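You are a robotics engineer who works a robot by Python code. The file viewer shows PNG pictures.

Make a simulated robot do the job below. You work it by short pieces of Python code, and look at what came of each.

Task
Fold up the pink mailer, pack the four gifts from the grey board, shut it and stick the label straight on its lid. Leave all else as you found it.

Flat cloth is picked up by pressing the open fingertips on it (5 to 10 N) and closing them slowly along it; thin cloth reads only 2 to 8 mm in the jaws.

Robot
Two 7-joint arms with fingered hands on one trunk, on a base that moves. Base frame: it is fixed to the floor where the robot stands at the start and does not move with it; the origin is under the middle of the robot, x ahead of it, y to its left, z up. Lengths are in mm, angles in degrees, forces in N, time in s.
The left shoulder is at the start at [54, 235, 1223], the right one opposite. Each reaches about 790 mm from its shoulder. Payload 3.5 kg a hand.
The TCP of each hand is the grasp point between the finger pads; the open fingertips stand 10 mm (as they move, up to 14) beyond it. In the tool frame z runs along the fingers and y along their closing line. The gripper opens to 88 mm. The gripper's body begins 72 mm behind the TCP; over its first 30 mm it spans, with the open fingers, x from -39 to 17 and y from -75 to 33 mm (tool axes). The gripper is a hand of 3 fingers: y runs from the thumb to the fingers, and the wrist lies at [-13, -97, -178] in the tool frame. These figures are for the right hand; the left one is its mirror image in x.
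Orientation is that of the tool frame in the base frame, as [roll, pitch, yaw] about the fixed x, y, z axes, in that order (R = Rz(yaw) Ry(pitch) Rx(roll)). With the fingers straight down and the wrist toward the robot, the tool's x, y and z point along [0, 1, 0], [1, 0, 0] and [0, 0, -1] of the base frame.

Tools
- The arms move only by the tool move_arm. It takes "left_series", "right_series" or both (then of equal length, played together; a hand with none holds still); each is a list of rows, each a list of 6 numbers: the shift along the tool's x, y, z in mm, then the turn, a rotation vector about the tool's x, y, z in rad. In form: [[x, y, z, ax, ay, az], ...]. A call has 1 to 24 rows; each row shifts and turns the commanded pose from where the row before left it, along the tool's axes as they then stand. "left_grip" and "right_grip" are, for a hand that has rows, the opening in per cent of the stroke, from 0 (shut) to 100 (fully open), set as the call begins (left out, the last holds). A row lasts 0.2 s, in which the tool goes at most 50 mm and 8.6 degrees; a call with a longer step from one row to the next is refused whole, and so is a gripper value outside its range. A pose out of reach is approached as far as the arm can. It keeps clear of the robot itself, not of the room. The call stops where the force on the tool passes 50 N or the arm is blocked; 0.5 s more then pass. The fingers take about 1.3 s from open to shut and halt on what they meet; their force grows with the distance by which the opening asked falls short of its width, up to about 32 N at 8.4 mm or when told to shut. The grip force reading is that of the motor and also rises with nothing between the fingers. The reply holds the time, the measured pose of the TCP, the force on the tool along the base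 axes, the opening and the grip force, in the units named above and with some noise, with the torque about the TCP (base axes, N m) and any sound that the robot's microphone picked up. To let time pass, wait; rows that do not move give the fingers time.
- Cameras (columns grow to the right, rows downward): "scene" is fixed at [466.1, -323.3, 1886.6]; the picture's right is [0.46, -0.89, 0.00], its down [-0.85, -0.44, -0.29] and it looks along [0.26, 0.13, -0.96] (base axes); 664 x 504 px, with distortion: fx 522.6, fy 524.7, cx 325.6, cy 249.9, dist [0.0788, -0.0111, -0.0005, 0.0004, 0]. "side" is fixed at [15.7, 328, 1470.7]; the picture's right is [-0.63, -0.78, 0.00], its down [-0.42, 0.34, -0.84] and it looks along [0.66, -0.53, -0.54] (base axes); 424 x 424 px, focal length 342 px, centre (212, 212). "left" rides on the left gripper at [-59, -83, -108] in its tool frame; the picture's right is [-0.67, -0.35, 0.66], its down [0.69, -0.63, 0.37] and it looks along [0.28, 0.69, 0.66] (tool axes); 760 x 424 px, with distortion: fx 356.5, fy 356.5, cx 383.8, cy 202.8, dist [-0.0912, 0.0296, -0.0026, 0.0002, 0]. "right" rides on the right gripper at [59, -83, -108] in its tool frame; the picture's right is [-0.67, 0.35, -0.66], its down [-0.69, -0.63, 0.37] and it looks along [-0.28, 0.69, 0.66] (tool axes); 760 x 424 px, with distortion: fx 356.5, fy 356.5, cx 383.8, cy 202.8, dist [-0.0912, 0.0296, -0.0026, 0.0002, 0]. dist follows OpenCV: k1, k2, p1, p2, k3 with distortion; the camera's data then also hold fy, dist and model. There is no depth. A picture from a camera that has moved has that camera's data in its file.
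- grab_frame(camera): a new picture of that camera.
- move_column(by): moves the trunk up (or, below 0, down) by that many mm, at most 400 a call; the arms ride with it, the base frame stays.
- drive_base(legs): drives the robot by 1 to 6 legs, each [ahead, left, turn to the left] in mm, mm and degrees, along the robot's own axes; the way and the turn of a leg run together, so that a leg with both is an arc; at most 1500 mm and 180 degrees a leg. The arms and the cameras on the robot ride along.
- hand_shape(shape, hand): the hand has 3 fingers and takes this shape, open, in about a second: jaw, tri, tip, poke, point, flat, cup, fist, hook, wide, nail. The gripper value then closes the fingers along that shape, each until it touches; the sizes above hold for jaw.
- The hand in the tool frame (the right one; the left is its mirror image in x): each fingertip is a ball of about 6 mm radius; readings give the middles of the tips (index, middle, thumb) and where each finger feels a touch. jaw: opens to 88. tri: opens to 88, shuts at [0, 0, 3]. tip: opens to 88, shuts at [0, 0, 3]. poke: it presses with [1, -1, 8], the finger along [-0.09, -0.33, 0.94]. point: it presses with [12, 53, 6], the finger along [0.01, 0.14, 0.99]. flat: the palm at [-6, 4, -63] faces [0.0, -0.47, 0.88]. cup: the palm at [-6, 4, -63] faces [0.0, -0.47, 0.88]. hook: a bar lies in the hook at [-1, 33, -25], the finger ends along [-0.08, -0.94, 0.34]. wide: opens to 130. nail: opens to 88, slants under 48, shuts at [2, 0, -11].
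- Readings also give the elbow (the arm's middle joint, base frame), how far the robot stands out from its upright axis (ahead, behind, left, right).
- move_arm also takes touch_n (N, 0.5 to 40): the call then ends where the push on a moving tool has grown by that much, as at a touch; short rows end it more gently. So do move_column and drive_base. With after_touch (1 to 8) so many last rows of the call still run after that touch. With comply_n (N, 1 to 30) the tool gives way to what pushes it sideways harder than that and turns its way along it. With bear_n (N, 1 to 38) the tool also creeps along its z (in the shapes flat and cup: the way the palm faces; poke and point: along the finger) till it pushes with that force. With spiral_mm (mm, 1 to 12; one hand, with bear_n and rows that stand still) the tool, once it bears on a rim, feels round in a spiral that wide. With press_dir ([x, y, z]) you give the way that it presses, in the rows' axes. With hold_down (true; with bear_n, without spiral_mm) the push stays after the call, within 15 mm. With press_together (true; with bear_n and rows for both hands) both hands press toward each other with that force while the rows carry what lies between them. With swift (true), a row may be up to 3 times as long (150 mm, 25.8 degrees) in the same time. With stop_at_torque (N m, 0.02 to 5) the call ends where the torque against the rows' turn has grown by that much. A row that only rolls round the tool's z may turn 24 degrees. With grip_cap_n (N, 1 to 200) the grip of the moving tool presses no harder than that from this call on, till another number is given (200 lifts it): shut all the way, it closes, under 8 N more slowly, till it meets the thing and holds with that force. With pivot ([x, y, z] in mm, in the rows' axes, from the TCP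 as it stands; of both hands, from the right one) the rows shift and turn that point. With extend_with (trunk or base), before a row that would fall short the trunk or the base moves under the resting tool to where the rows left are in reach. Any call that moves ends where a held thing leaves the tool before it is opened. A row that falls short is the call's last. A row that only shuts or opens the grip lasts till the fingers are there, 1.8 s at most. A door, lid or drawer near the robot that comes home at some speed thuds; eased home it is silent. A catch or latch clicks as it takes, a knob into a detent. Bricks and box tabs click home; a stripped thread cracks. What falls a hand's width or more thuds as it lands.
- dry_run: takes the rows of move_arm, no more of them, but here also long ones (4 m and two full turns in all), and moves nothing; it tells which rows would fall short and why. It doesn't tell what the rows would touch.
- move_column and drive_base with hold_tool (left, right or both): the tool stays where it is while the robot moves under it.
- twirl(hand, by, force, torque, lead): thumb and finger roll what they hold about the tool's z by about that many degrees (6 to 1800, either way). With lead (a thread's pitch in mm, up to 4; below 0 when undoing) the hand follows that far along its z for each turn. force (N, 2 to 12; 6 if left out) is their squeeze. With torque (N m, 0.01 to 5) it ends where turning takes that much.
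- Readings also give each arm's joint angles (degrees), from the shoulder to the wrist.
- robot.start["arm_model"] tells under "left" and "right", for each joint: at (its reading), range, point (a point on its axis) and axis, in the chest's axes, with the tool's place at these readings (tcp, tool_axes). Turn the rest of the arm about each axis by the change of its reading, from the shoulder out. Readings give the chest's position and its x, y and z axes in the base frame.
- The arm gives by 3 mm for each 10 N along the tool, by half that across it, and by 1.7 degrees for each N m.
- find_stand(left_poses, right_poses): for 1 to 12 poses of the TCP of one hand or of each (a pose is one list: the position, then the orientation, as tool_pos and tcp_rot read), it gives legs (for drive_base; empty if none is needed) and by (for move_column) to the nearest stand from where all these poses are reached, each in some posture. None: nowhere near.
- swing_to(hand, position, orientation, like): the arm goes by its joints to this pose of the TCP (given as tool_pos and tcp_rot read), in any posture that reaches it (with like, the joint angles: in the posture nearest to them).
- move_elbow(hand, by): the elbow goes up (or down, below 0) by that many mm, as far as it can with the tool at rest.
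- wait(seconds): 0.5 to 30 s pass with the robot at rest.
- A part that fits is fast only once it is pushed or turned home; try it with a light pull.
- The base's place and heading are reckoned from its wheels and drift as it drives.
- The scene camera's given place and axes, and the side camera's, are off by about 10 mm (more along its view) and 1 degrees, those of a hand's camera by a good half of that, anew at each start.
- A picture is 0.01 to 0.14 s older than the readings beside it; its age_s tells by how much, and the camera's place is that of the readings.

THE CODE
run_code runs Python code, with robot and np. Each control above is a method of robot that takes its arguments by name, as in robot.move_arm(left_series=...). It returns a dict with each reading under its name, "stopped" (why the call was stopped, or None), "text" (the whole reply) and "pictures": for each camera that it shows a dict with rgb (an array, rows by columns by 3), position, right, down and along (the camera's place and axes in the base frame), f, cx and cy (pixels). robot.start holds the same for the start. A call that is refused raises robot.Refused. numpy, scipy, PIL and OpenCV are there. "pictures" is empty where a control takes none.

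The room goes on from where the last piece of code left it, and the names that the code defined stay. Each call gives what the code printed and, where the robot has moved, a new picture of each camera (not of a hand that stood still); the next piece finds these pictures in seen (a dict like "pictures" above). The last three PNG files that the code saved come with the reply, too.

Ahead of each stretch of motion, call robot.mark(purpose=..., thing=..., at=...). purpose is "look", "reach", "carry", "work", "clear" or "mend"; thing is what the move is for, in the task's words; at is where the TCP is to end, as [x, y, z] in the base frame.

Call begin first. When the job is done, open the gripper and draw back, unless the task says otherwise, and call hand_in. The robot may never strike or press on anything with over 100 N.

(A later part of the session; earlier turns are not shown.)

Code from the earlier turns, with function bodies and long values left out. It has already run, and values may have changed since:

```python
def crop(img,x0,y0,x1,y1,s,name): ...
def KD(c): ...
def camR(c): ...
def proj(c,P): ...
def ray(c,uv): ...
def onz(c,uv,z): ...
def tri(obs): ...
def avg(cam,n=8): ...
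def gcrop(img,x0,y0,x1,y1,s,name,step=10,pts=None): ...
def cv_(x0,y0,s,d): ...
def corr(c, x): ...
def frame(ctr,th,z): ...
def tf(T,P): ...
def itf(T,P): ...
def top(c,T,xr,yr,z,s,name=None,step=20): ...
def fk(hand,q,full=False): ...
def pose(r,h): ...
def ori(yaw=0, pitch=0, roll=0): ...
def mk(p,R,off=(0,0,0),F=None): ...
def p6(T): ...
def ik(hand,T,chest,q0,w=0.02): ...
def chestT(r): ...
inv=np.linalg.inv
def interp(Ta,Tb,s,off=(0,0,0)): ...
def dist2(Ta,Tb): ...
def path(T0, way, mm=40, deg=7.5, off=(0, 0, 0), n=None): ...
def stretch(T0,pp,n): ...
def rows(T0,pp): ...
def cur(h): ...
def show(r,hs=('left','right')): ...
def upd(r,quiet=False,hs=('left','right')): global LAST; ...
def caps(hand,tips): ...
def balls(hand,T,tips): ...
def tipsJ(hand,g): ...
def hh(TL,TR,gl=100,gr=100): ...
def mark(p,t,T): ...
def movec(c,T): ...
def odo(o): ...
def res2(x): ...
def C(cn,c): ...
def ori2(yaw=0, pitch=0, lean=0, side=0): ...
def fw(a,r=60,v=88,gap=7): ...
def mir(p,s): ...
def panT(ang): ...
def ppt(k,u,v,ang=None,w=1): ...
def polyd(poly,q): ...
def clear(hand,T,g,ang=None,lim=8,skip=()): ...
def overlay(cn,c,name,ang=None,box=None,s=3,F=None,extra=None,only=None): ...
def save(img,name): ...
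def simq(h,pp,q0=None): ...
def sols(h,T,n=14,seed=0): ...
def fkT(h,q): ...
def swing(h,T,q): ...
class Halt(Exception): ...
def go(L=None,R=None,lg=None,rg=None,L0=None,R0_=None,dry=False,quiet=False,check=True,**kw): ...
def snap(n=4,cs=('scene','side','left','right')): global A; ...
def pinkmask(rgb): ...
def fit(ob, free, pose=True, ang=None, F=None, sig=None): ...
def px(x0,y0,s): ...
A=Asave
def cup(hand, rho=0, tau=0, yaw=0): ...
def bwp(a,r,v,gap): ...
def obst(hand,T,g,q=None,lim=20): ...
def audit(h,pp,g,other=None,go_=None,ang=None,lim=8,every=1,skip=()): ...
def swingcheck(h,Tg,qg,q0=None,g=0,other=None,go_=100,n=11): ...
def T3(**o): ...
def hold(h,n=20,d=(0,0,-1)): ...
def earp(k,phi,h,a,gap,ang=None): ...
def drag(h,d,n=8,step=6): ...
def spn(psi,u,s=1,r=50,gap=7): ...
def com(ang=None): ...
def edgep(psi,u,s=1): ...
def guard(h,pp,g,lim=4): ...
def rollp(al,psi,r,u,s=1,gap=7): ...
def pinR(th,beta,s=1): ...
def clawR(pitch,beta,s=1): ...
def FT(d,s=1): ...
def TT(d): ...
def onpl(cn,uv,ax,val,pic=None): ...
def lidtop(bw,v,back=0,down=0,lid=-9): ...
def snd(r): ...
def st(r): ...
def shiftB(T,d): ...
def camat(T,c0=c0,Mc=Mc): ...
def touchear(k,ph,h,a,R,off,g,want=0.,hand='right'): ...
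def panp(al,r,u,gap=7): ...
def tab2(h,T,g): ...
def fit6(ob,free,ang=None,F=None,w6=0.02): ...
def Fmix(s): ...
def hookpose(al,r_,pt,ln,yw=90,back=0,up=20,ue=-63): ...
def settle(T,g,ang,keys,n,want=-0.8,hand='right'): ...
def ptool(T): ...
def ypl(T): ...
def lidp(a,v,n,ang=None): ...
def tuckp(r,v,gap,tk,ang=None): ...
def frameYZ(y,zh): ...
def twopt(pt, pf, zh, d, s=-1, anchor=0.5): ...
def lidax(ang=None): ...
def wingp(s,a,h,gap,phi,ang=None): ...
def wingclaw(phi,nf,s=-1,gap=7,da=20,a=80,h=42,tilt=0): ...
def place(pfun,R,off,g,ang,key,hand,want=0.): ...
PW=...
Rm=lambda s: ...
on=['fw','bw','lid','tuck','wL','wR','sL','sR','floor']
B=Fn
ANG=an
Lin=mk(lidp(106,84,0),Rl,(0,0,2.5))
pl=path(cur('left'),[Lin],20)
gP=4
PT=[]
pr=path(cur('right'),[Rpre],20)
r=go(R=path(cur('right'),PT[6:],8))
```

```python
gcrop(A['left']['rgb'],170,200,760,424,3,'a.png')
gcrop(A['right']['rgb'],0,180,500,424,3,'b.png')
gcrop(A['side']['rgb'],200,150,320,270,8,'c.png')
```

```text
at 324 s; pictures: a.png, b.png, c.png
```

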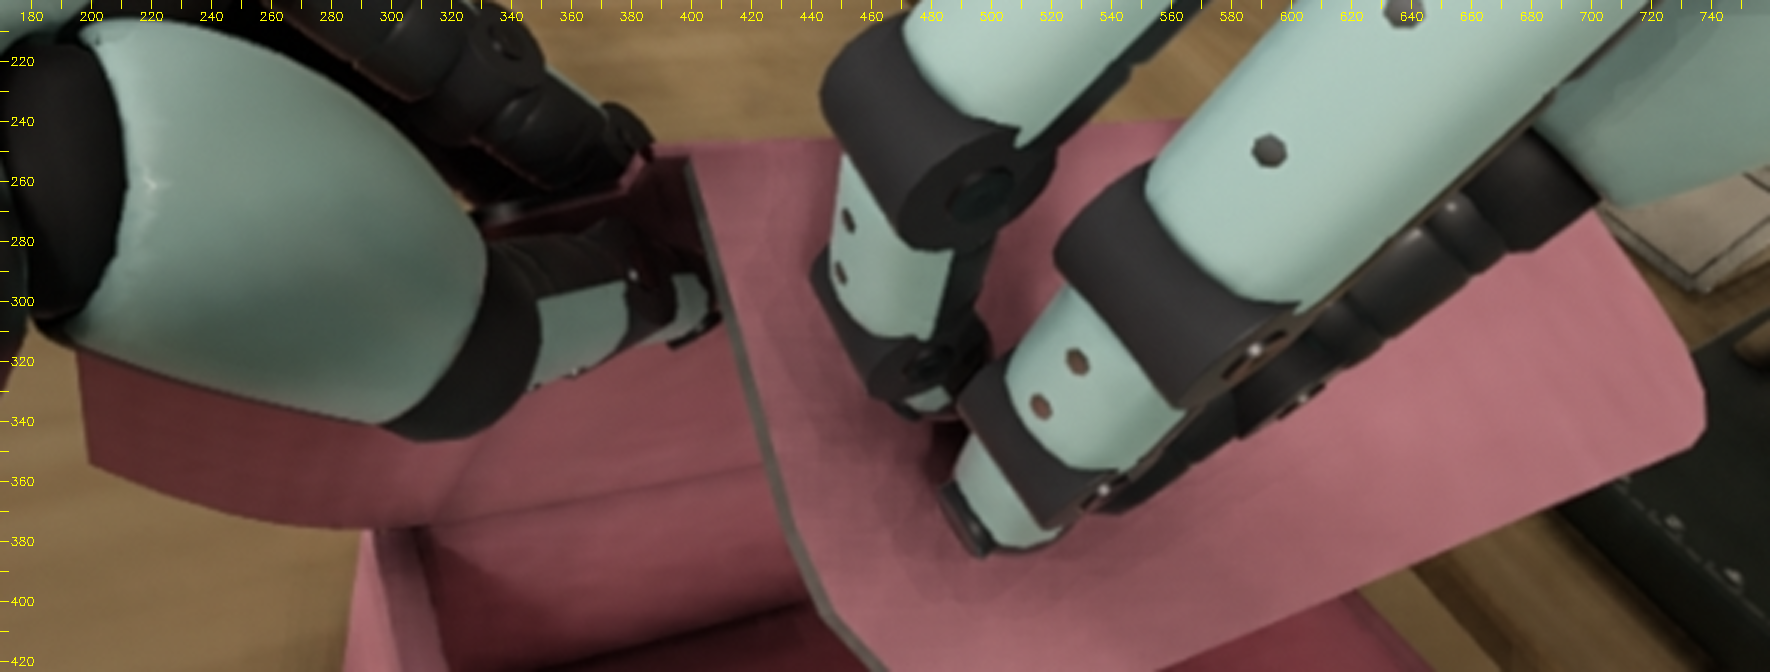

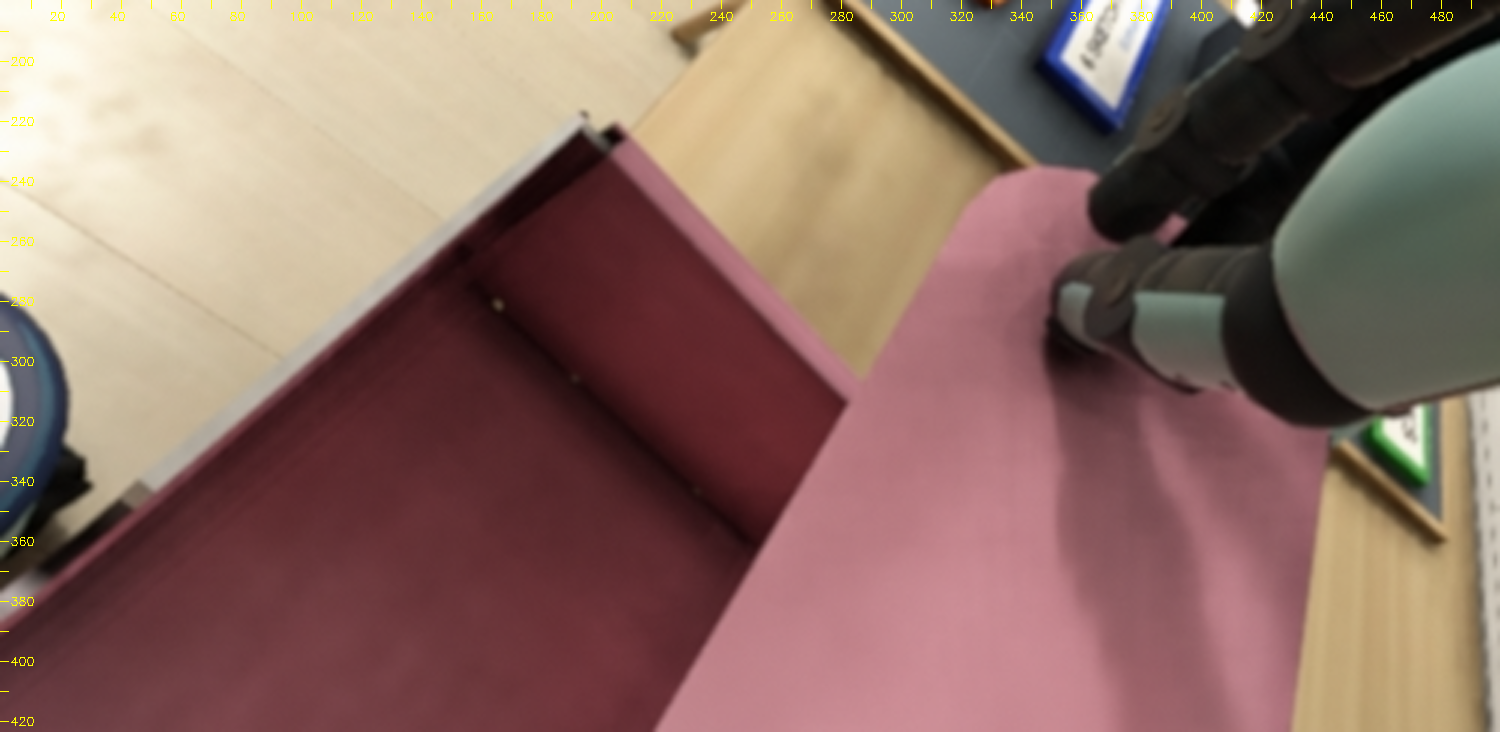

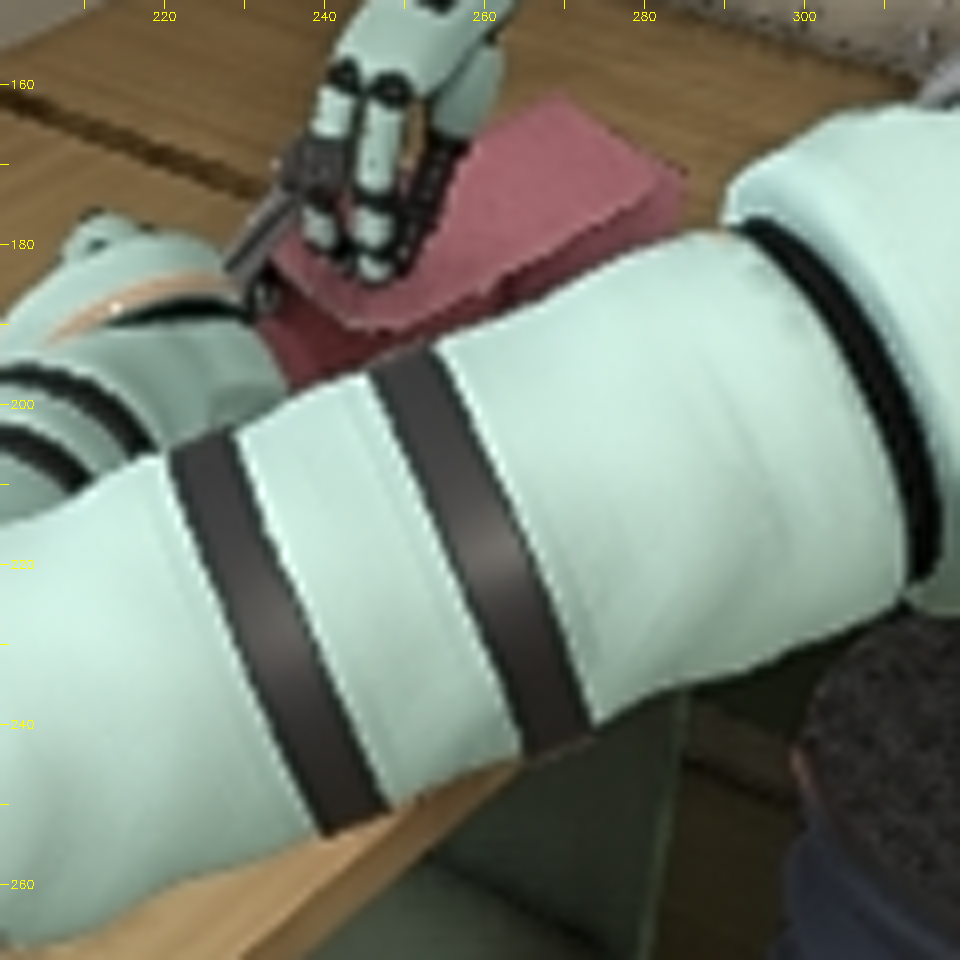

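```python
ob=[('left','lid',(264,97.5,1),(386,250)),('left','tuck',(326,-80,0),(735,348)),('left','wL',(192,157,1),(199,354)),('left','lid',(135.5,97.5,2),(316,375)),
('scene','fw',(-135,103),(324,354)),('scene','wR',(236,-157),(465,358)),('scene','tuck',(326,76),(350,328)),('scene','tuck',(326,-78),(436,357)),
('right','fw',(-135,104),(194,220)),('right','floor',(-64.5,100,2),(155,272)),('right','fw',(-135,10),(45,342)),
('side','lid',(264,-95),(270,161)),('side','tuck',(326,76),(248,191)),('side','wR',(236,-157),(285,172))]
a6,F6=fit6(ob,['bw','lid','tuck','wR','wL'],ang={**ANG,'tuck':100,'lid':20})
overlay('left',A['left'],'a.png',ang=a6,F=F6,s=2,only=on)
overlay('scene',A['scene'],'b.png',ang=a6,F=F6,box=(300,250,500,420),s=5,only=on)
print('back-bottom corners',np.round(itf(B,tf(F6,np.array([[66.5,107,0],[66.5,-107,0],[-66.5,107,0],[-66.5,-107,0]]))),1))
```

```text
pose [-0.4  1.6  7.7  0.2  7.4 -1.9] {'bw': 90.3, 'lid': 16.8, 'tuck': 100.9, 'wR': 53.2, 'wL': 1.0} res [[0.4, -0.2], [0.2, -0.3], [0.3, 0.0], [-0.9, -0.3], [-0.6, 2.0], [0.2, 2.1], [-0.5, -2.8], [-2.0, -0.5], [-0.5, 1.2], [-1.9, -2.5], [1.6, 0.7], [-0.1, 0.4], [1.2, 0.8], [1.0, -0.2]]
back-bottom corners [[  69.2  106.3   -0.6]
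 [  61.9 -107.6   -1.2]
 [ -62.7  110.7   16.6]
 [ -69.9 -103.2   16. ]]
at 324 s; pictures: a.png, b.png
```

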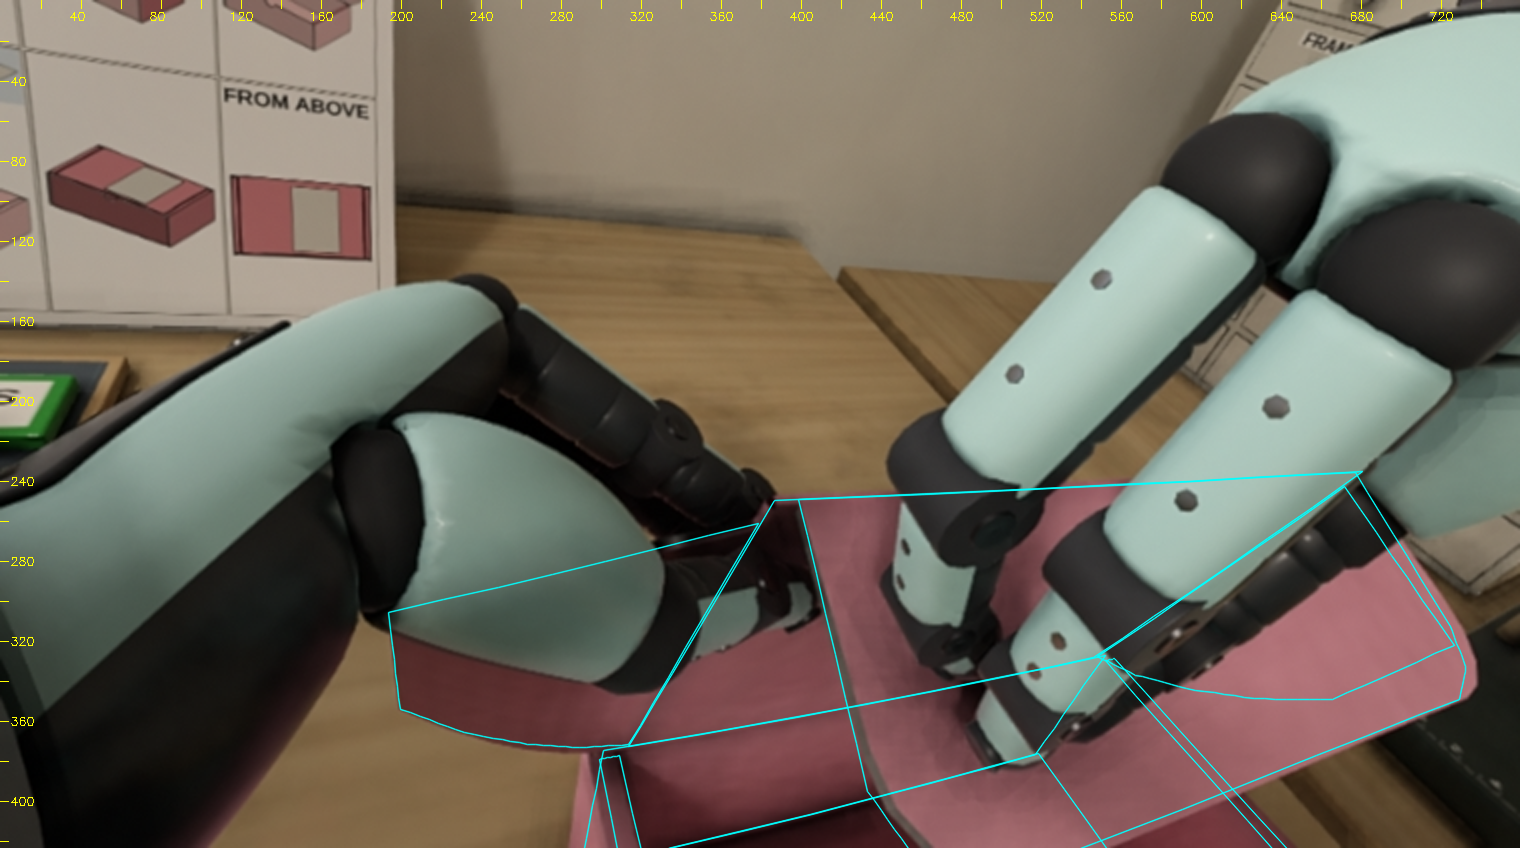

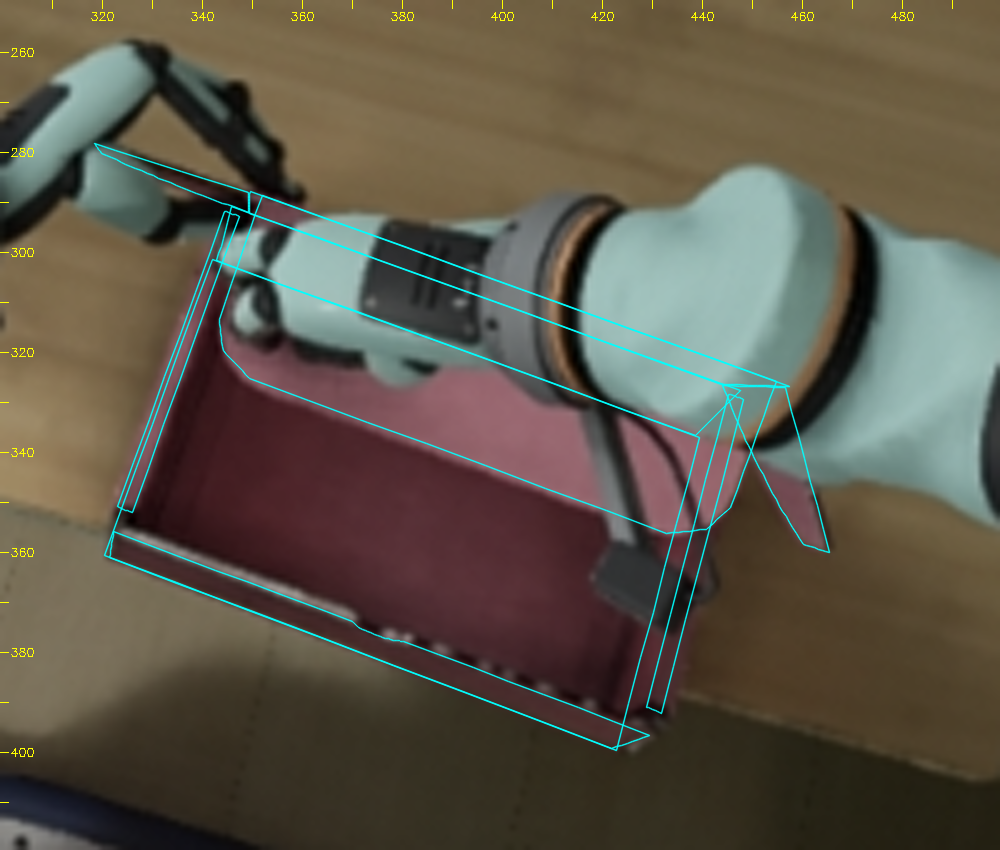

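```python
Bn=B@frame((-0.5,1.6),-1.5,0)
an1={**ANG,'bw':88.5,'lid':4,'tuck':58}
Bo=B; B=Bn
for yaw,pitch,lean in [(80,0,0),(80,0,15),(80,0,22),(70,0,15),(60,0,10),(45,0,0),(45,0,8),(30,0,0),(20,0,0),(70,0,22)]:
    T=mk((3,15,9),ori2(yaw,pitch,lean),(0,0,2.5))
    print(yaw,pitch,lean,np.round(tf(inv(B)@T,tipsJ('right',100))).tolist(),clear('right',T,100,an1,lim=14),hh(cur('left'),T,0,100),simq('right',[T])[0])
print(PW)
B=Bo
```

```text
80 0 0 [[7.0, 65.0, 8.0], [21.0, 62.0, 8.0], [-6.0, -34.0, 10.0]] [('floor', 'idxD', -0.0), ('tuck', 'wrist', -3.9), ('wR', 'wrist', 9.4), ('table', 'idxD', 2.0)] (94, 'thD', 'wrist') ([93, 34, -125, 104, 6, -12, 91], np.float64(0.0), [-8, -258, 417])
80 0 15 [[7.0, 65.0, 9.0], [20.0, 62.0, 13.0], [-5.0, -34.0, 7.0]] [('floor', 'thD', -2.3), ('table', 'thD', -0.3)] (100, 'thD', 'palm2') ([89, 35, -123, 112, 5, -36, 92], np.float64(0.0), [-10, -269, 398])
80 0 22 [[7.0, 65.0, 10.0], [19.0, 62.0, 15.0], [-5.0, -34.0, 6.0]] [('floor', 'thD', -3.3), ('table', 'thD', -1.3)] (105, 'thD', 'palm2') ([86, 35, -122, 114, 4, -47, 91], np.float64(0.0), [-13, -273, 382])
70 0 15 [[15.0, 64.0, 12.0], [28.0, 59.0, 15.0], [-14.0, -32.0, 5.0]] [('floor', 'thD', -4.4), ('table', 'thD', -2.4)] (99, 'thD', 'palm2') ([85, 36, -120, 114, 8, -47, 98], np.float64(0.0), [-14, -277, 381])
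60 0 10 [[23.0, 61.0, 12.0], [35.0, 54.0, 14.0], [-22.0, -28.0, 5.0]] [('floor', 'thD', -4.3), ('table', 'thD', -2.3)] (97, 'thD', 'palm2') ([85, 35, -119, 114, 14, -50, 106], np.float64(0.0), [-14, -276, 379])
45 0 0 [[35.0, 54.0, 8.0], [45.0, 44.0, 8.0], [-32.0, -20.0, 10.0]] [('floor', 'idxD', -0.0), ('bw', 'midP', 12.0), ('table', 'idxD', 2.0)] (96, 'thD', 'palm1') ([89, 33, -120, 113, 26, -51, 118], np.float64(0.0), [-9, -259, 394])
45 0 8 [[34.0, 54.0, 13.0], [44.0, 44.0, 14.0], [-32.0, -20.0, 5.0]] [('floor', 'thD', -4.9), ('table', 'thD', -2.9)] (99, 'thD', 'palm2') ([82, 34, -116, 115, 22, -64, 118], np.float64(0.0), [-15, -272, 364])
30 0 0 [[44.0, 44.0, 8.0], [51.0, 32.0, 8.0], [-40.0, -10.0, 10.0]] [('floor', 'idxD', -0.0), ('bw', 'midP', 6.3), ('table', 'idxD', 2.0)] (96, 'thD', 'palm1') ([89, 30, -119, 114, 35, -66, 133], np.float64(0.0), [-8, -241, 388])
20 0 0 [[48.0, 37.0, 8.0], [53.0, 24.0, 8.0], [-44.0, -2.0, 10.0]] [('floor', 'idxD', -0.0), ('bw', 'midP', 4.4), ('table', 'idxD', 2.0)] (96, 'thD', 'palm1') ([90, 26, -120, 113, 43, -73, 145], np.float64(0.0), [-6, -220, 391])
70 0 22 [[15.0, 64.0, 13.0], [27.0, 59.0, 18.0], [-13.0, -32.0, 3.0]] [('floor', 'thD', -6.4), ('table', 'thD', -4.4)] (103, 'thD', 'palm2') ([81, 36, -118, 116, 7, -57, 97], np.float64(0.0), [-19, -284, 360])
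[(-8, 83.7, -4, 48, 9), (-5, 84.5, -3.5, 48, 0), (-2, 88, -1, 48, 0), (6, 90, 2, 48, 0), (20, 90, 3, 48, 0), (35, 90, 2, 47, 0), (50, 90, 1, 45, 0), (64, 89, 0, 43, 0), (78, 88, -1, 41, 0), (90, 87, -2, 40, 0)]
at 324 s; pictures: none, as the robot has not moved
```

```python
B=Bn; ANG=an1
for p in (0,-1,-2,1,2):
    Ra=ori2(88,p,16); T=mk((3,15,10),Ra,(0,0,2.5)); print(p,np.round(tf(inv(B)@T,tipsJ('right',100)),1).tolist())
Ra=ori2(88,-1,16)
Tanc=mk((5,15,13),Ra,(0,0,2.5))
w=[(mk((9,63,212),ori2(90,11,2),(0,0,3)),10),(mk((-3,60,229),ori2(90,10,5),(0,0,3)),12),(mk((-24,52,234),ori2(90,8,9),(0,0,3)),22),(mk((-44,35,200),ori2(89,4,14),(0,0,3)),40),(mk((-32,20,110),Ra,(0,0,3)),45),(mk((-8,15,45),Ra,(0,0,3)),40),(Tanc,25)]
pr=path(cur('right'),w)
gs=[min(100,4+15*(i+1)) for i in range(len(pr))]
audit('right',pr,gs,cur('left'),0,lim=12)
```

```text
0 [[0.0, 64.9, 8.6], [13.5, 64.5, 12.5], [1.2, -34.8, 10.0]]
-1 [[0.2, 64.9, 7.8], [13.7, 64.4, 11.6], [1.0, -34.8, 10.8]]
-2 [[0.5, 64.9, 7.0], [13.9, 64.4, 10.8], [0.7, -34.7, 11.7]]
1 [[-0.2, 64.9, 9.5], [13.2, 64.5, 13.3], [1.4, -34.8, 9.2]]
2 [[-0.5, 64.9, 10.3], [13.0, 64.4, 14.1], [1.7, -34.8, 8.3]]
0 [12, 63, 206] [('tuck', 'thD', -8.2)] [] (31, 'thP', 'midD') [115, 45, -119, 113, 4, 8, 89] 0.0 [-37, -280, 543]
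1 [9, 62, 215] [('tuck', 'midD', -6.9)] [] (31, 'thP', 'midD') [117, 46, -120, 116, 5, 5, 91] 0.0 [-42, -280, 555]
2 [3, 61, 223] [('tuck', 'midD', -5.1)] [] (33, 'cam', 'idxP') [120, 47, -121, 118, 6, 3, 92] 0.0 [-48, -280, 567]
3 [-3, 59, 232] [('tuck', 'thD', 3.4)] [] (27, 'cam', 'idxP') [122, 47, -121, 121, 7, 1, 92] 0.0 [-54, -279, 578]
4 [-14, 56, 234] [] [] (26, 'cam', 'idxP') [125, 47, -122, 124, 8, -3, 93] 0.0 [-60, -277, 588]
5 [-24, 52, 237] [] [] (27, 'cam', 'midP') [127, 47, -123, 128, 9, -7, 94] 0.0 [-65, -275, 598]
6 [-35, 43, 220] [] [] (36, 'cam', 'midP') [127, 46, -125, 131, 11, -15, 96] 0.0 [-62, -268, 595]
7 [-45, 35, 203] [] [] (51, 'cam', 'midP') [126, 44, -126, 135, 12, -24, 97] 0.0 [-57, -259, 590]
8 [-41, 30, 173] [] [] (63, 'thP', 'midD') [121, 41, -127, 133, 12, -28, 97] 0.0 [-43, -251, 568]
9 [-37, 25, 143] [] [] (65, 'thP', 'midP') [117, 38, -128, 131, 11, -32, 97] 0.0 [-31, -243, 544]
10 [-33, 20, 113] [] [] (73, 'thD', 'midP') [113, 35, -129, 129, 10, -35, 97] 0.0 [-21, -236, 520]
11 [-21, 18, 80] [] [] (76, 'thD', 'midP') [107, 34, -129, 123, 7, -34, 96] 0.0 [-13, -238, 488]
12 [-9, 15, 48] [] [] (83, 'thD', 'palm2') [101, 33, -129, 117, 3, -33, 95] 0.0 [-8, -241, 457]
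13 [-2, 15, 32] [] [] (89, 'thD', 'palm2') [98, 32, -129, 114, 1, -31, 95] 0.0 [-7, -241, 441]
14 [4, 15, 15] [('floor', 'idxD', 2.3), ('table', 'idxD', 4.3)] [] (98, 'thD', 'palm2') [96, 31, -129, 111, -1, -30, 94] 0.0 [-6, -242, 425]
at 324 s; pictures: none, as the robot has not moved
```

```python
Ra=ori2(88,0.5,16)
Tanc=mk((5,15,14),Ra,(0,0,2.5))
w=[(mk((9,58,212),ori2(90,11,2),(0,0,3)),12),(mk((-3,50,229),ori2(90,10,5),(0,0,3)),12),(mk((-24,38,234),ori2(90,8,9),(0,0,3)),25),(mk((-44,25,200),ori2(89,4,14),(0,0,3)),42),(mk((-32,17,110),Ra,(0,0,3)),46),(mk((-8,15,45),Ra,(0,0,3)),40),(Tanc,20)]
pr=path(cur('right'),w)
TL=cur('left'); zl=itf(B,TL[:3,3]); print(zl)
dz=177-zl[2]+2.0
pl=path(TL,[shiftB(TL,(0,0,dz))],dz/4+0.01); pl=pl+[pl[-1]]*(len(pr)-len(pl))
mark('reach','floor of the pink mailer',Tanc)
r=go(L=pl,R=pr,rg=100)
```

```text
[ 62.72072869  87.33442208 171.7       ]
t 327.3 stopped None
left tcpB [ 63.7  86.7 175.1] F [-0.7  0.3  0.6] w 0.2 ff 27.6 tipsB [[66.1, 82.7, 178.2], [67.1, 87.9, 166.3], [56.6, 85.0, 174.3]] q [47.0, 61.0, -64.0, 121.0, 21.0, -25.0, 131.0] elb [398.0, 88.0, 1110.0]
right tcpB [ 5.8 15.5 15.5] F [1.  0.2 0.7] w 81.1 ff 0.0 tipsB [[3.3, 65.1, 12.4], [17.0, 63.7, 14.7], [4.2, -34.2, 14.8]] q [93.0, 33.0, -127.0, 111.0, -2.0, -30.0, 92.0] elb [661.0, -637.0, 1218.0]
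  > left_touch: [[-5.4, -0.8, 3.8], [9.1, 0.3, 3.9], [-0.6, -4.2, 1.2]]
  > left joints allow a turn about the tool's z of: [360.0, -130.0]
  > right joints allow a turn about the tool's z of: [140.0, -100.0]
at 327 s; pictures: scene, right, left, side
```

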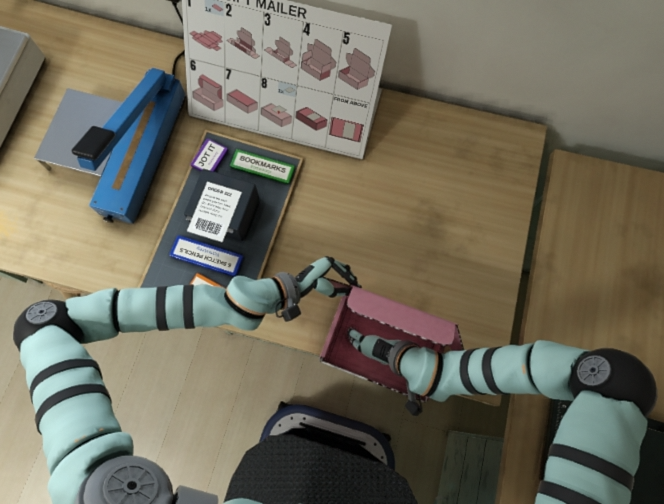

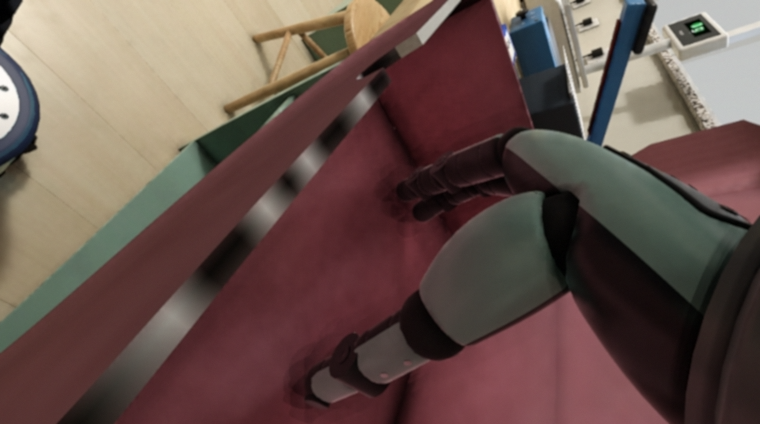

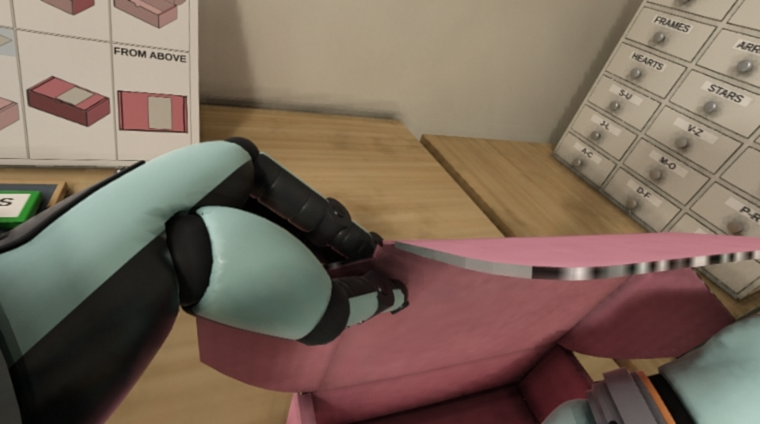

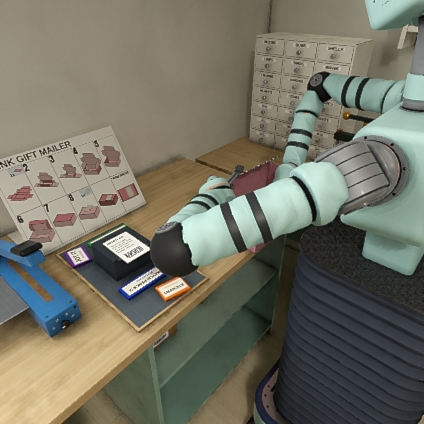

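```python
mark('work','pink mailer (hold it down)',Tanc)
r=hold('right',28)
import linecache
ks=[k for k in linecache.cache if not k.startswith('/')]
print(len(ks),ks[-3:])
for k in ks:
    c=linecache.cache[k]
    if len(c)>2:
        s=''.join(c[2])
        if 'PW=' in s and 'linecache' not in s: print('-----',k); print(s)
snap(3)
overlay('left',A['left'],'a.png',s=2,only=on)
overlay('scene',A['scene'],'b.png',box=(300,250,500,420),s=5,only=on)
```

```text
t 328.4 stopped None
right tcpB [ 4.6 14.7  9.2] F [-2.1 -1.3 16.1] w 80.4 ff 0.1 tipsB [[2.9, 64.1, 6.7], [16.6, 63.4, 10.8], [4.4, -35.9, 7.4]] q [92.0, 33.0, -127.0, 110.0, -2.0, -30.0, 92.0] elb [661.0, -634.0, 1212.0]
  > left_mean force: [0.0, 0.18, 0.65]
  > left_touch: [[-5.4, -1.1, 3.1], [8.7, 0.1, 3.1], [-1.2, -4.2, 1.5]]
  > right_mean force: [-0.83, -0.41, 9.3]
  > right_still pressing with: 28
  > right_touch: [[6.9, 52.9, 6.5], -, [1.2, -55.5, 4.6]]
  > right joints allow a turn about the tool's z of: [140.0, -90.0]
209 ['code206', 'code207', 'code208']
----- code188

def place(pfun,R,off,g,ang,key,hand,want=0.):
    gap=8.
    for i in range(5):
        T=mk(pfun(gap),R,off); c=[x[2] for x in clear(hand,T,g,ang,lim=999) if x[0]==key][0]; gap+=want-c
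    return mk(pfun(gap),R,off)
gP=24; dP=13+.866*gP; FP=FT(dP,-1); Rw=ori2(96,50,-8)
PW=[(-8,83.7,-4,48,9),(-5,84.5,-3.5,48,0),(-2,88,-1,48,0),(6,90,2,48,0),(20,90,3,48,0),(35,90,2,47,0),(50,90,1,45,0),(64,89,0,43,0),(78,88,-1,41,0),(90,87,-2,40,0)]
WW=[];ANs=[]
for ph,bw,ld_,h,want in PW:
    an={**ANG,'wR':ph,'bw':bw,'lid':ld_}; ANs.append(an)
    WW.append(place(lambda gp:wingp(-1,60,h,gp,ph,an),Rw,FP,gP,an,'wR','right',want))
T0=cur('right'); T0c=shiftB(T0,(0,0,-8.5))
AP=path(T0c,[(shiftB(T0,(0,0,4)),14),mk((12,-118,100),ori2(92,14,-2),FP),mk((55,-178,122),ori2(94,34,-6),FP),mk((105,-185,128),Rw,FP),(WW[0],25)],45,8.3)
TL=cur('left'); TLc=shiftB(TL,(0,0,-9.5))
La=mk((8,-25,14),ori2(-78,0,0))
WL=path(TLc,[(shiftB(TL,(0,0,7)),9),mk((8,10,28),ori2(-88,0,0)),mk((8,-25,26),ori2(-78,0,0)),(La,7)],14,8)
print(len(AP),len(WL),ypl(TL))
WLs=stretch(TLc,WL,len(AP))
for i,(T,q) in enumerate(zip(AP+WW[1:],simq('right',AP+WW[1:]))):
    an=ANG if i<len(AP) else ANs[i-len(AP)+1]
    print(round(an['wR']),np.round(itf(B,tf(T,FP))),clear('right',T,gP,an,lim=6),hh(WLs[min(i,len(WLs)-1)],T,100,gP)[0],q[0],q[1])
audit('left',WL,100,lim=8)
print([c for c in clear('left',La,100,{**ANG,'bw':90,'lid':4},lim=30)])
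at 329 s; pictures: scene, right, side, a.png, b.png
```

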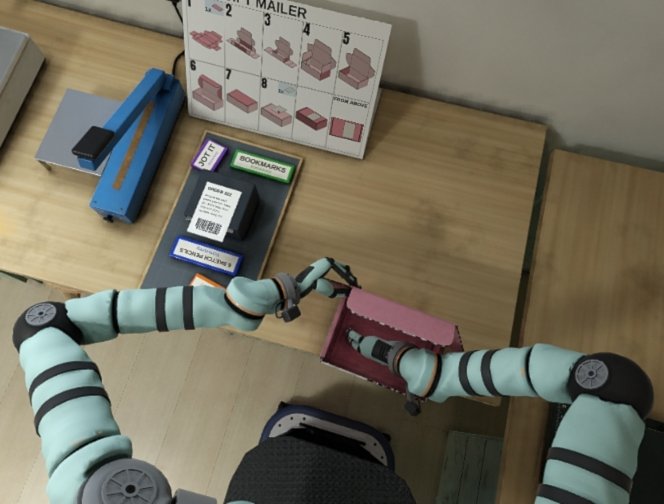

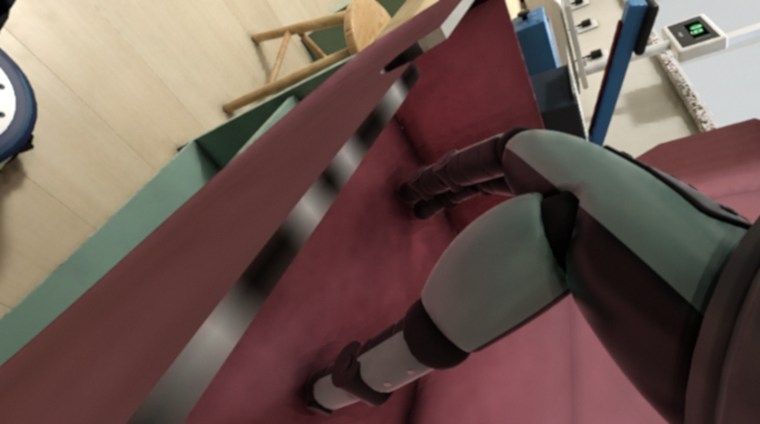

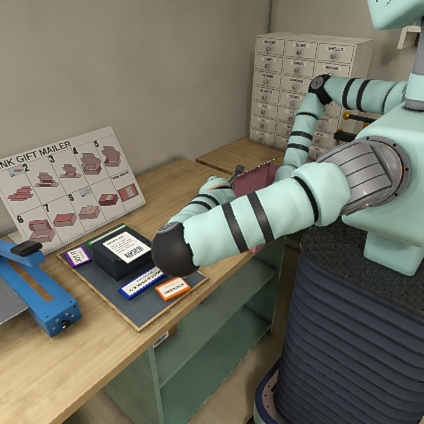

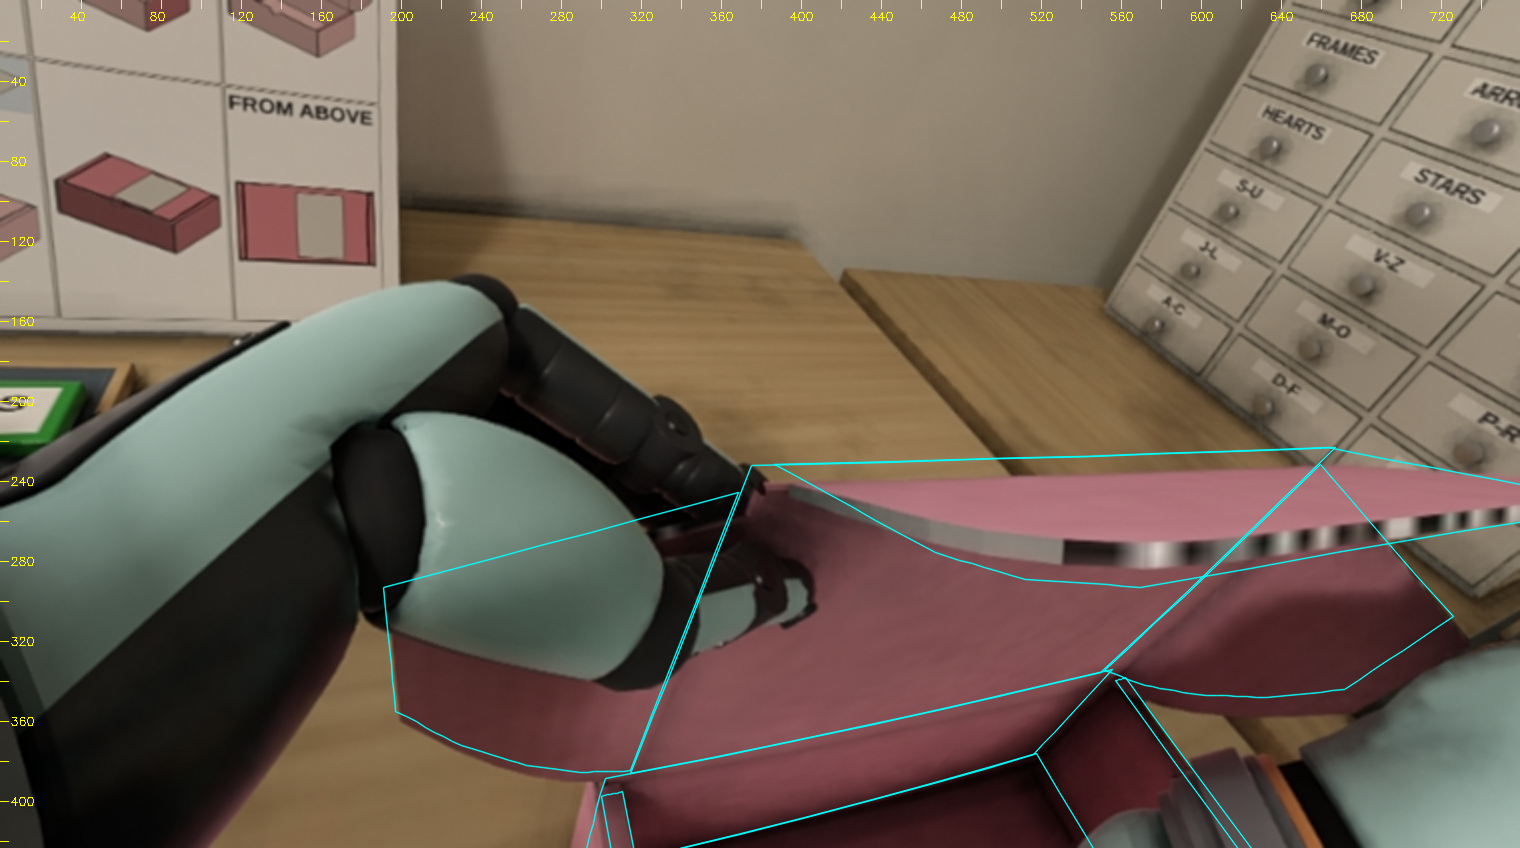

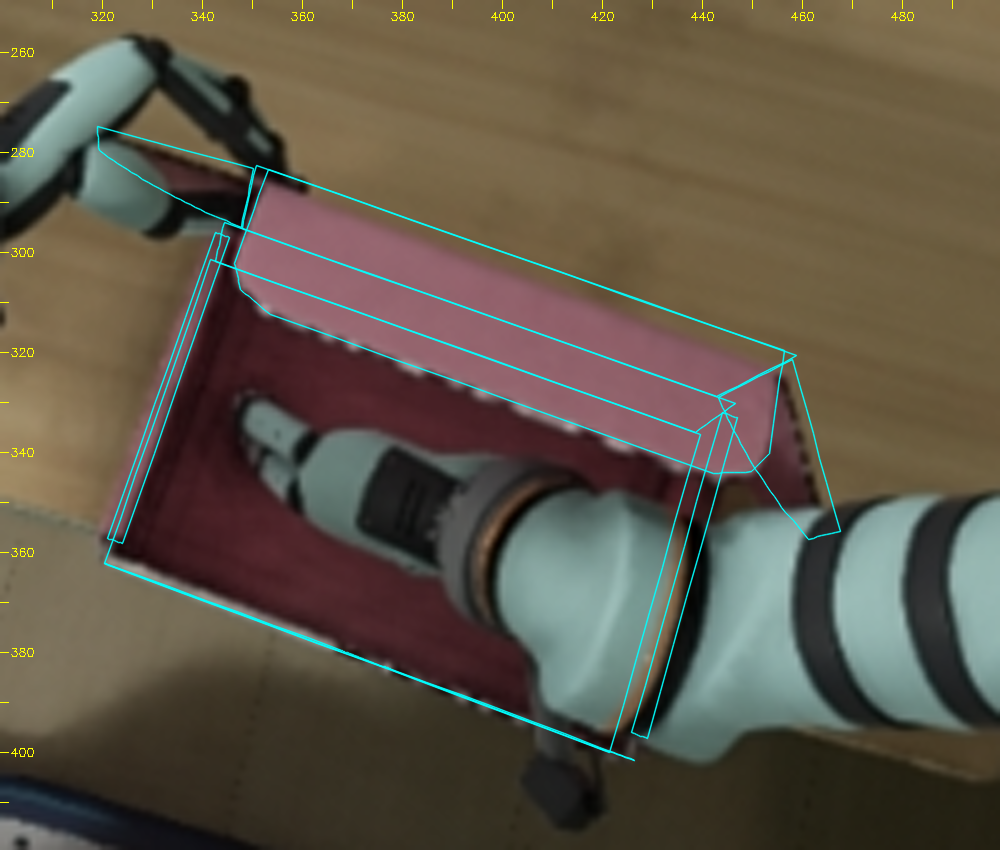

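```python
ob=[('left','lid',(264,97.5,1),(378,243)),('left','wL',(192,157,1),(199,359)),('left','lid',(135.5,97.5,2),(316,389)),('left','tuck',(326,76,1),(575,277)),('left','lid',(135.5,-97.5,2),(553,340)),('left','floor',(64.5,-100,2),(521,381)),
('scene','fw',(-135,103),(321,361)),('scene','tuck',(326,76),(354,312)),('scene','tuck',(326,-76),(440,343)),('scene','lid',(264,-97),(456,324)),('scene','lid',(264,97),(350,287))]
an,Fn=fit(ob,['bw','lid','tuck','wL'])
B=Fn; ANG=an
gP=24; dP=13+.866*gP; FPl=FT(dP,1)
for Rw,nm in [(ori2(-96,50,-8),'a'),(ori2(-96,45,-8),'b'),(ori2(-100,42,-10),'c')]:
    WW=[];ANs=[]
    for ph,bw,ld_,h,want in [(0,88.5,3,48,9),(0,89,3,48,0),(8,90,4,48,0),(20,90,5,48,0),(35,90,4,47,0),(50,90,3,45,0),(64,89,2,43,0),(78,88,1,41,0),(90,87,0,40,0)]:
        an={**ANG,'wL':ph,'bw':bw,'lid':ld_}; ANs.append(an)
        WW.append(place(lambda gp:wingp(1,60,h,gp,ph,an),Rw,FPl,gP,an,'wL','left',want))
    print(nm)
    for T,q,an in list(zip(WW,simq('left',WW),ANs))[::2]:
        print(round(an['wL']),np.round(itf(B,tf(T,FPl))),clear('left',T,gP,an,lim=6),obst('left',T,gP,q[0]),hh(T,cur('right'),gP,100)[0],q[0],q[1])
```

```text
shift [-0.4  1.2 -0.9] {'bw': np.float64(89.7), 'lid': np.float64(4.0), 'tuck': np.float64(50.7), 'wL': np.float64(1.2)} res [[-0.3, -2.3], [-1.0, -0.0], [-0.4, -0.3], [2.6, 0.0], [0.1, 0.2], [-2.9, 0.3], [-0.4, 0.2], [-0.8, -0.3], [1.8, 2.0], [1.4, 0.1], [0.2, -2.5]]
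a
0 [ 90. 146. 131.] [] [] 128 [59, 43, -76, 55, -32, 92, 43] 0.1
8 [ 70. 147. 130.] [('wL', 'idxD', -0.0)] [('disp', 'forearm', 19)] 119 [57, 47, -76, 63, -30, 87, 44] 0.0
35 [ 46. 143. 129.] [('wL', 'idxD', 0.0)] [('disp', 'forearm', 17)] 107 [54, 51, -75, 72, -28, 82, 45] 0.0
64 [ 32. 125. 129.] [('wL', 'idxD', 0.0)] [('disp', 'forearm', 19)] 90 [53, 52, -75, 77, -27, 76, 47] 0.0
90 [ 33. 106. 132.] [('wL', 'midD', -0.0)] [] 77 [54, 50, -75, 78, -26, 73, 49] 0.0
b
0 [ 90. 146. 131.] [] [] 128 [61, 45, -78, 59, -32, 88, 46] 0.1
8 [ 70. 147. 130.] [('wL', 'idxD', -0.0)] [] 119 [59, 49, -78, 67, -31, 83, 48] 0.0
35 [ 46. 143. 129.] [('wL', 'idxD', 0.0)] [] 107 [57, 53, -77, 75, -29, 78, 49] 0.0
64 [ 32. 125. 129.] [('wL', 'idxD', 0.0)] [] 91 [56, 54, -77, 80, -28, 72, 51] 0.0
90 [ 33. 106. 132.] [('wL', 'midD', -0.0)] [] 77 [57, 52, -77, 81, -27, 69, 53] 0.0
c
0 [ 90. 146. 131.] [] [] 128 [65, 43, -82, 53, -35, 95, 45] 0.1
8 [ 69. 147. 130.] [('wL', 'idxD', 0.0)] [] 119 [63, 47, -82, 62, -34, 89, 47] 0.0
35 [ 45. 143. 129.] [('wL', 'idxD', 0.0)] [] 107 [61, 51, -81, 71, -32, 83, 49] 0.0
64 [ 32. 125. 129.] [('wL', 'idxD', 0.0)] [] 91 [60, 52, -81, 76, -30, 77, 51] 0.0
90 [ 33. 106. 132.] [('wL', 'midD', -0.0)] [] 78 [61, 50, -81, 77, -29, 74, 54] 0.0
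at 329 s; pictures: none, as the robot has not moved
```

```python
gW=70; dW=13+.866*gW; FW=FT(dW,1)
for Rw,nm in [(cup('left',0,28,0),'a'),(cup('left',0,28,-8),'b')]:
    WW=[];ANs=[]
    for ph,bw,ld_,h,want in [(1,89.7,4,48,9),(1,89.7,4,48,0),(8,90,5,48,0),(20,90,6,48,0),(35,90,5,47,0),(50,90,4,45,0),(64,89,3,43,0),(78,88,2,41,0),(90,87,1,40,0)]:
        an={**ANG,'wL':ph,'bw':bw,'lid':ld_}; ANs.append(an)
        WW.append(place(lambda gp:wingp(1,68,h,gp,ph,an),Rw,FW,gW,an,'wL','left',want))
    print(nm)
    for T,q,an in list(zip(WW,simq('left',WW),ANs)):
        print(round(an['wL']),np.round(itf(B,tf(T,FW))),clear('left',T,gW,an,lim=6),obst('left',T,gW,q[0]),hh(T,cur('right'),gW,100),q[0],q[1])
```

```text
a
1 [ 78. 146. 139.] [] [] (109, 'thD', 'palm2') [40, 68, -65, 117, 15, -7, 125] 0.0
1 [ 69. 146. 138.] [('wL', 'midD', -0.0)] [] (109, 'thD', 'palm2') [38, 69, -64, 118, 14, -8, 125] 0.0
8 [ 61. 146. 138.] [('wL', 'midD', 0.0)] [] (109, 'thD', 'palm2') [36, 69, -63, 120, 13, -9, 125] 0.0
20 [ 51. 145. 137.] [('wL', 'idxD', -0.0)] [] (109, 'thD', 'palm2') [34, 69, -61, 122, 13, -10, 125] 0.0
35 [ 41. 141. 136.] [('wL', 'idxD', -0.0)] [] (107, 'thD', 'palm1') [32, 69, -60, 124, 12, -11, 125] 0.0
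50 [ 34. 134. 136.] [('wL', 'idxD', -0.0)] [] (100, 'midD', 'midP') [30, 68, -59, 125, 12, -13, 125] 0.0
64 [ 31. 126. 137.] [('wL', 'idxD', 0.0)] [] (95, 'midD', 'midP') [31, 67, -59, 126, 12, -15, 126] 0.0
78 [ 31. 116. 138.] [('wL', 'idxD', -0.0)] [] (88, 'midD', 'palm2') [31, 66, -60, 126, 12, -18, 126] 0.0
90 [ 33. 108. 139.] [('wL', 'idxD', 0.0)] [] (83, 'midD', 'palm2') [32, 64, -60, 126, 13, -20, 126] 0.0
b
1 [ 78. 146. 139.] [] [] (118, 'thD', 'midP') [51, 70, -77, 111, 11, 7, 124] 0.0
1 [ 69. 146. 138.] [('wL', 'idxD', -0.0)] [] (117, 'thD', 'midP') [49, 71, -76, 113, 11, 6, 124] 0.0
8 [ 62. 146. 138.] [('wL', 'idxD', 0.0)] [] (118, 'thD', 'palm2') [48, 72, -75, 115, 10, 5, 123] 0.0
20 [ 51. 145. 137.] [('wL', 'idxD', -0.0)] [] (114, 'midD', 'midP') [45, 72, -73, 117, 10, 4, 123] 0.0
35 [ 41. 141. 136.] [('wL', 'idxD', 0.0)] [] (108, 'midD', 'midP') [43, 72, -72, 119, 10, 2, 122] 0.0
50 [ 34. 134. 136.] [('wL', 'idxD', -0.0)] [] (101, 'midD', 'midP') [42, 72, -71, 120, 10, 0, 122] 0.0
64 [ 31. 126. 137.] [('wL', 'idxD', -0.0)] [] (95, 'midD', 'midP') [42, 71, -70, 121, 11, -2, 123] 0.0
78 [ 31. 117. 138.] [('wL', 'idxD', 0.0)] [] (88, 'midD', 'palm2') [42, 70, -70, 122, 11, -4, 123] 0.0
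90 [ 33. 108. 139.] [('wL', 'idxD', 0.0)] [] (83, 'midD', 'palm2') [43, 68, -71, 122, 12, -6, 124] 0.0
at 329 s; pictures: none, as the robot has not moved
```

```python
TL=cur('left')
W1=mk((98,120,166),cup('left',0,28,-3),FW); W2=mk((90,145,143),Rw,FW)
pl=path(TL,[(W1,20),(W2,20),(WW[0],14)])
audit('left',pl,gW,cur('right'),100,lim=8)
```

```text
0 [61, 105, 172] [] [] (102, 'thD', 'palm2') [49, 64, -68, 118, 21, -16, 128] 0.0 [-193, 496, 322]
1 [61, 124, 169] [] [] (112, 'thD', 'palm2') [52, 67, -73, 115, 20, -7, 125] 0.0 [-194, 503, 341]
2 [58, 138, 158] [] [] (115, 'thD', 'palm2') [54, 69, -76, 113, 18, 1, 123] 0.0 [-196, 506, 348]
3 [54, 152, 146] [] [] (120, 'thD', 'midP') [55, 69, -79, 109, 15, 8, 121] 0.0 [-197, 508, 354]
4 [42, 153, 142] [] [] (118, 'thD', 'midP') [52, 70, -78, 111, 15, 7, 120] 0.0 [-206, 512, 349]
at 329 s; pictures: none, as the robot has not moved
```

```python
mark('work','left wing of the lid',WW[-1])
# the fingers open during the first (slow) row, then the hand flows on
pl=[interp(TL,pl[0],0.03),interp(TL,pl[0],0.15)]+pl+path(WW[0],WW[1:],12)
print(len(pl))
try:
    r=go(L=pl,lg=gW); st(r)
except Halt as e: print('HALT',e)
```

```text
15
t 333.1 stopped None
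left tcpB [ -3.  115.7 143.6] F [ 1.4  3.2 -0.4] w 60.2 ff 0.0 tipsB [[30.5, 104.4, 146.9], [33.5, 112.9, 134.1], [-40.2, 119.3, 143.2]] q [42.0, 69.0, -69.0, 122.0, 21.0, -6.0, 115.0] elb [359.0, 105.0, 1120.0]
  > left_touch: [[-8.3, 38.1, 10.5], -, -]
  > right_still pressing with: 28
  > right_touch: [[8.7, 54.2, 6.0], -, [3.6, -58.0, 5.1]]
  > left joints allow a turn about the tool's z of: [360.0, -140.0]
L w 60.2 ff 0.0 F [1.1, 3.3, -0.4] | R tcp [ 5.5 15.4  9.8] F [1.9, -0.2, 28.4] w 77.0 ff 0.1 None
SOUND: []
at 333 s; pictures: scene, left, side
```

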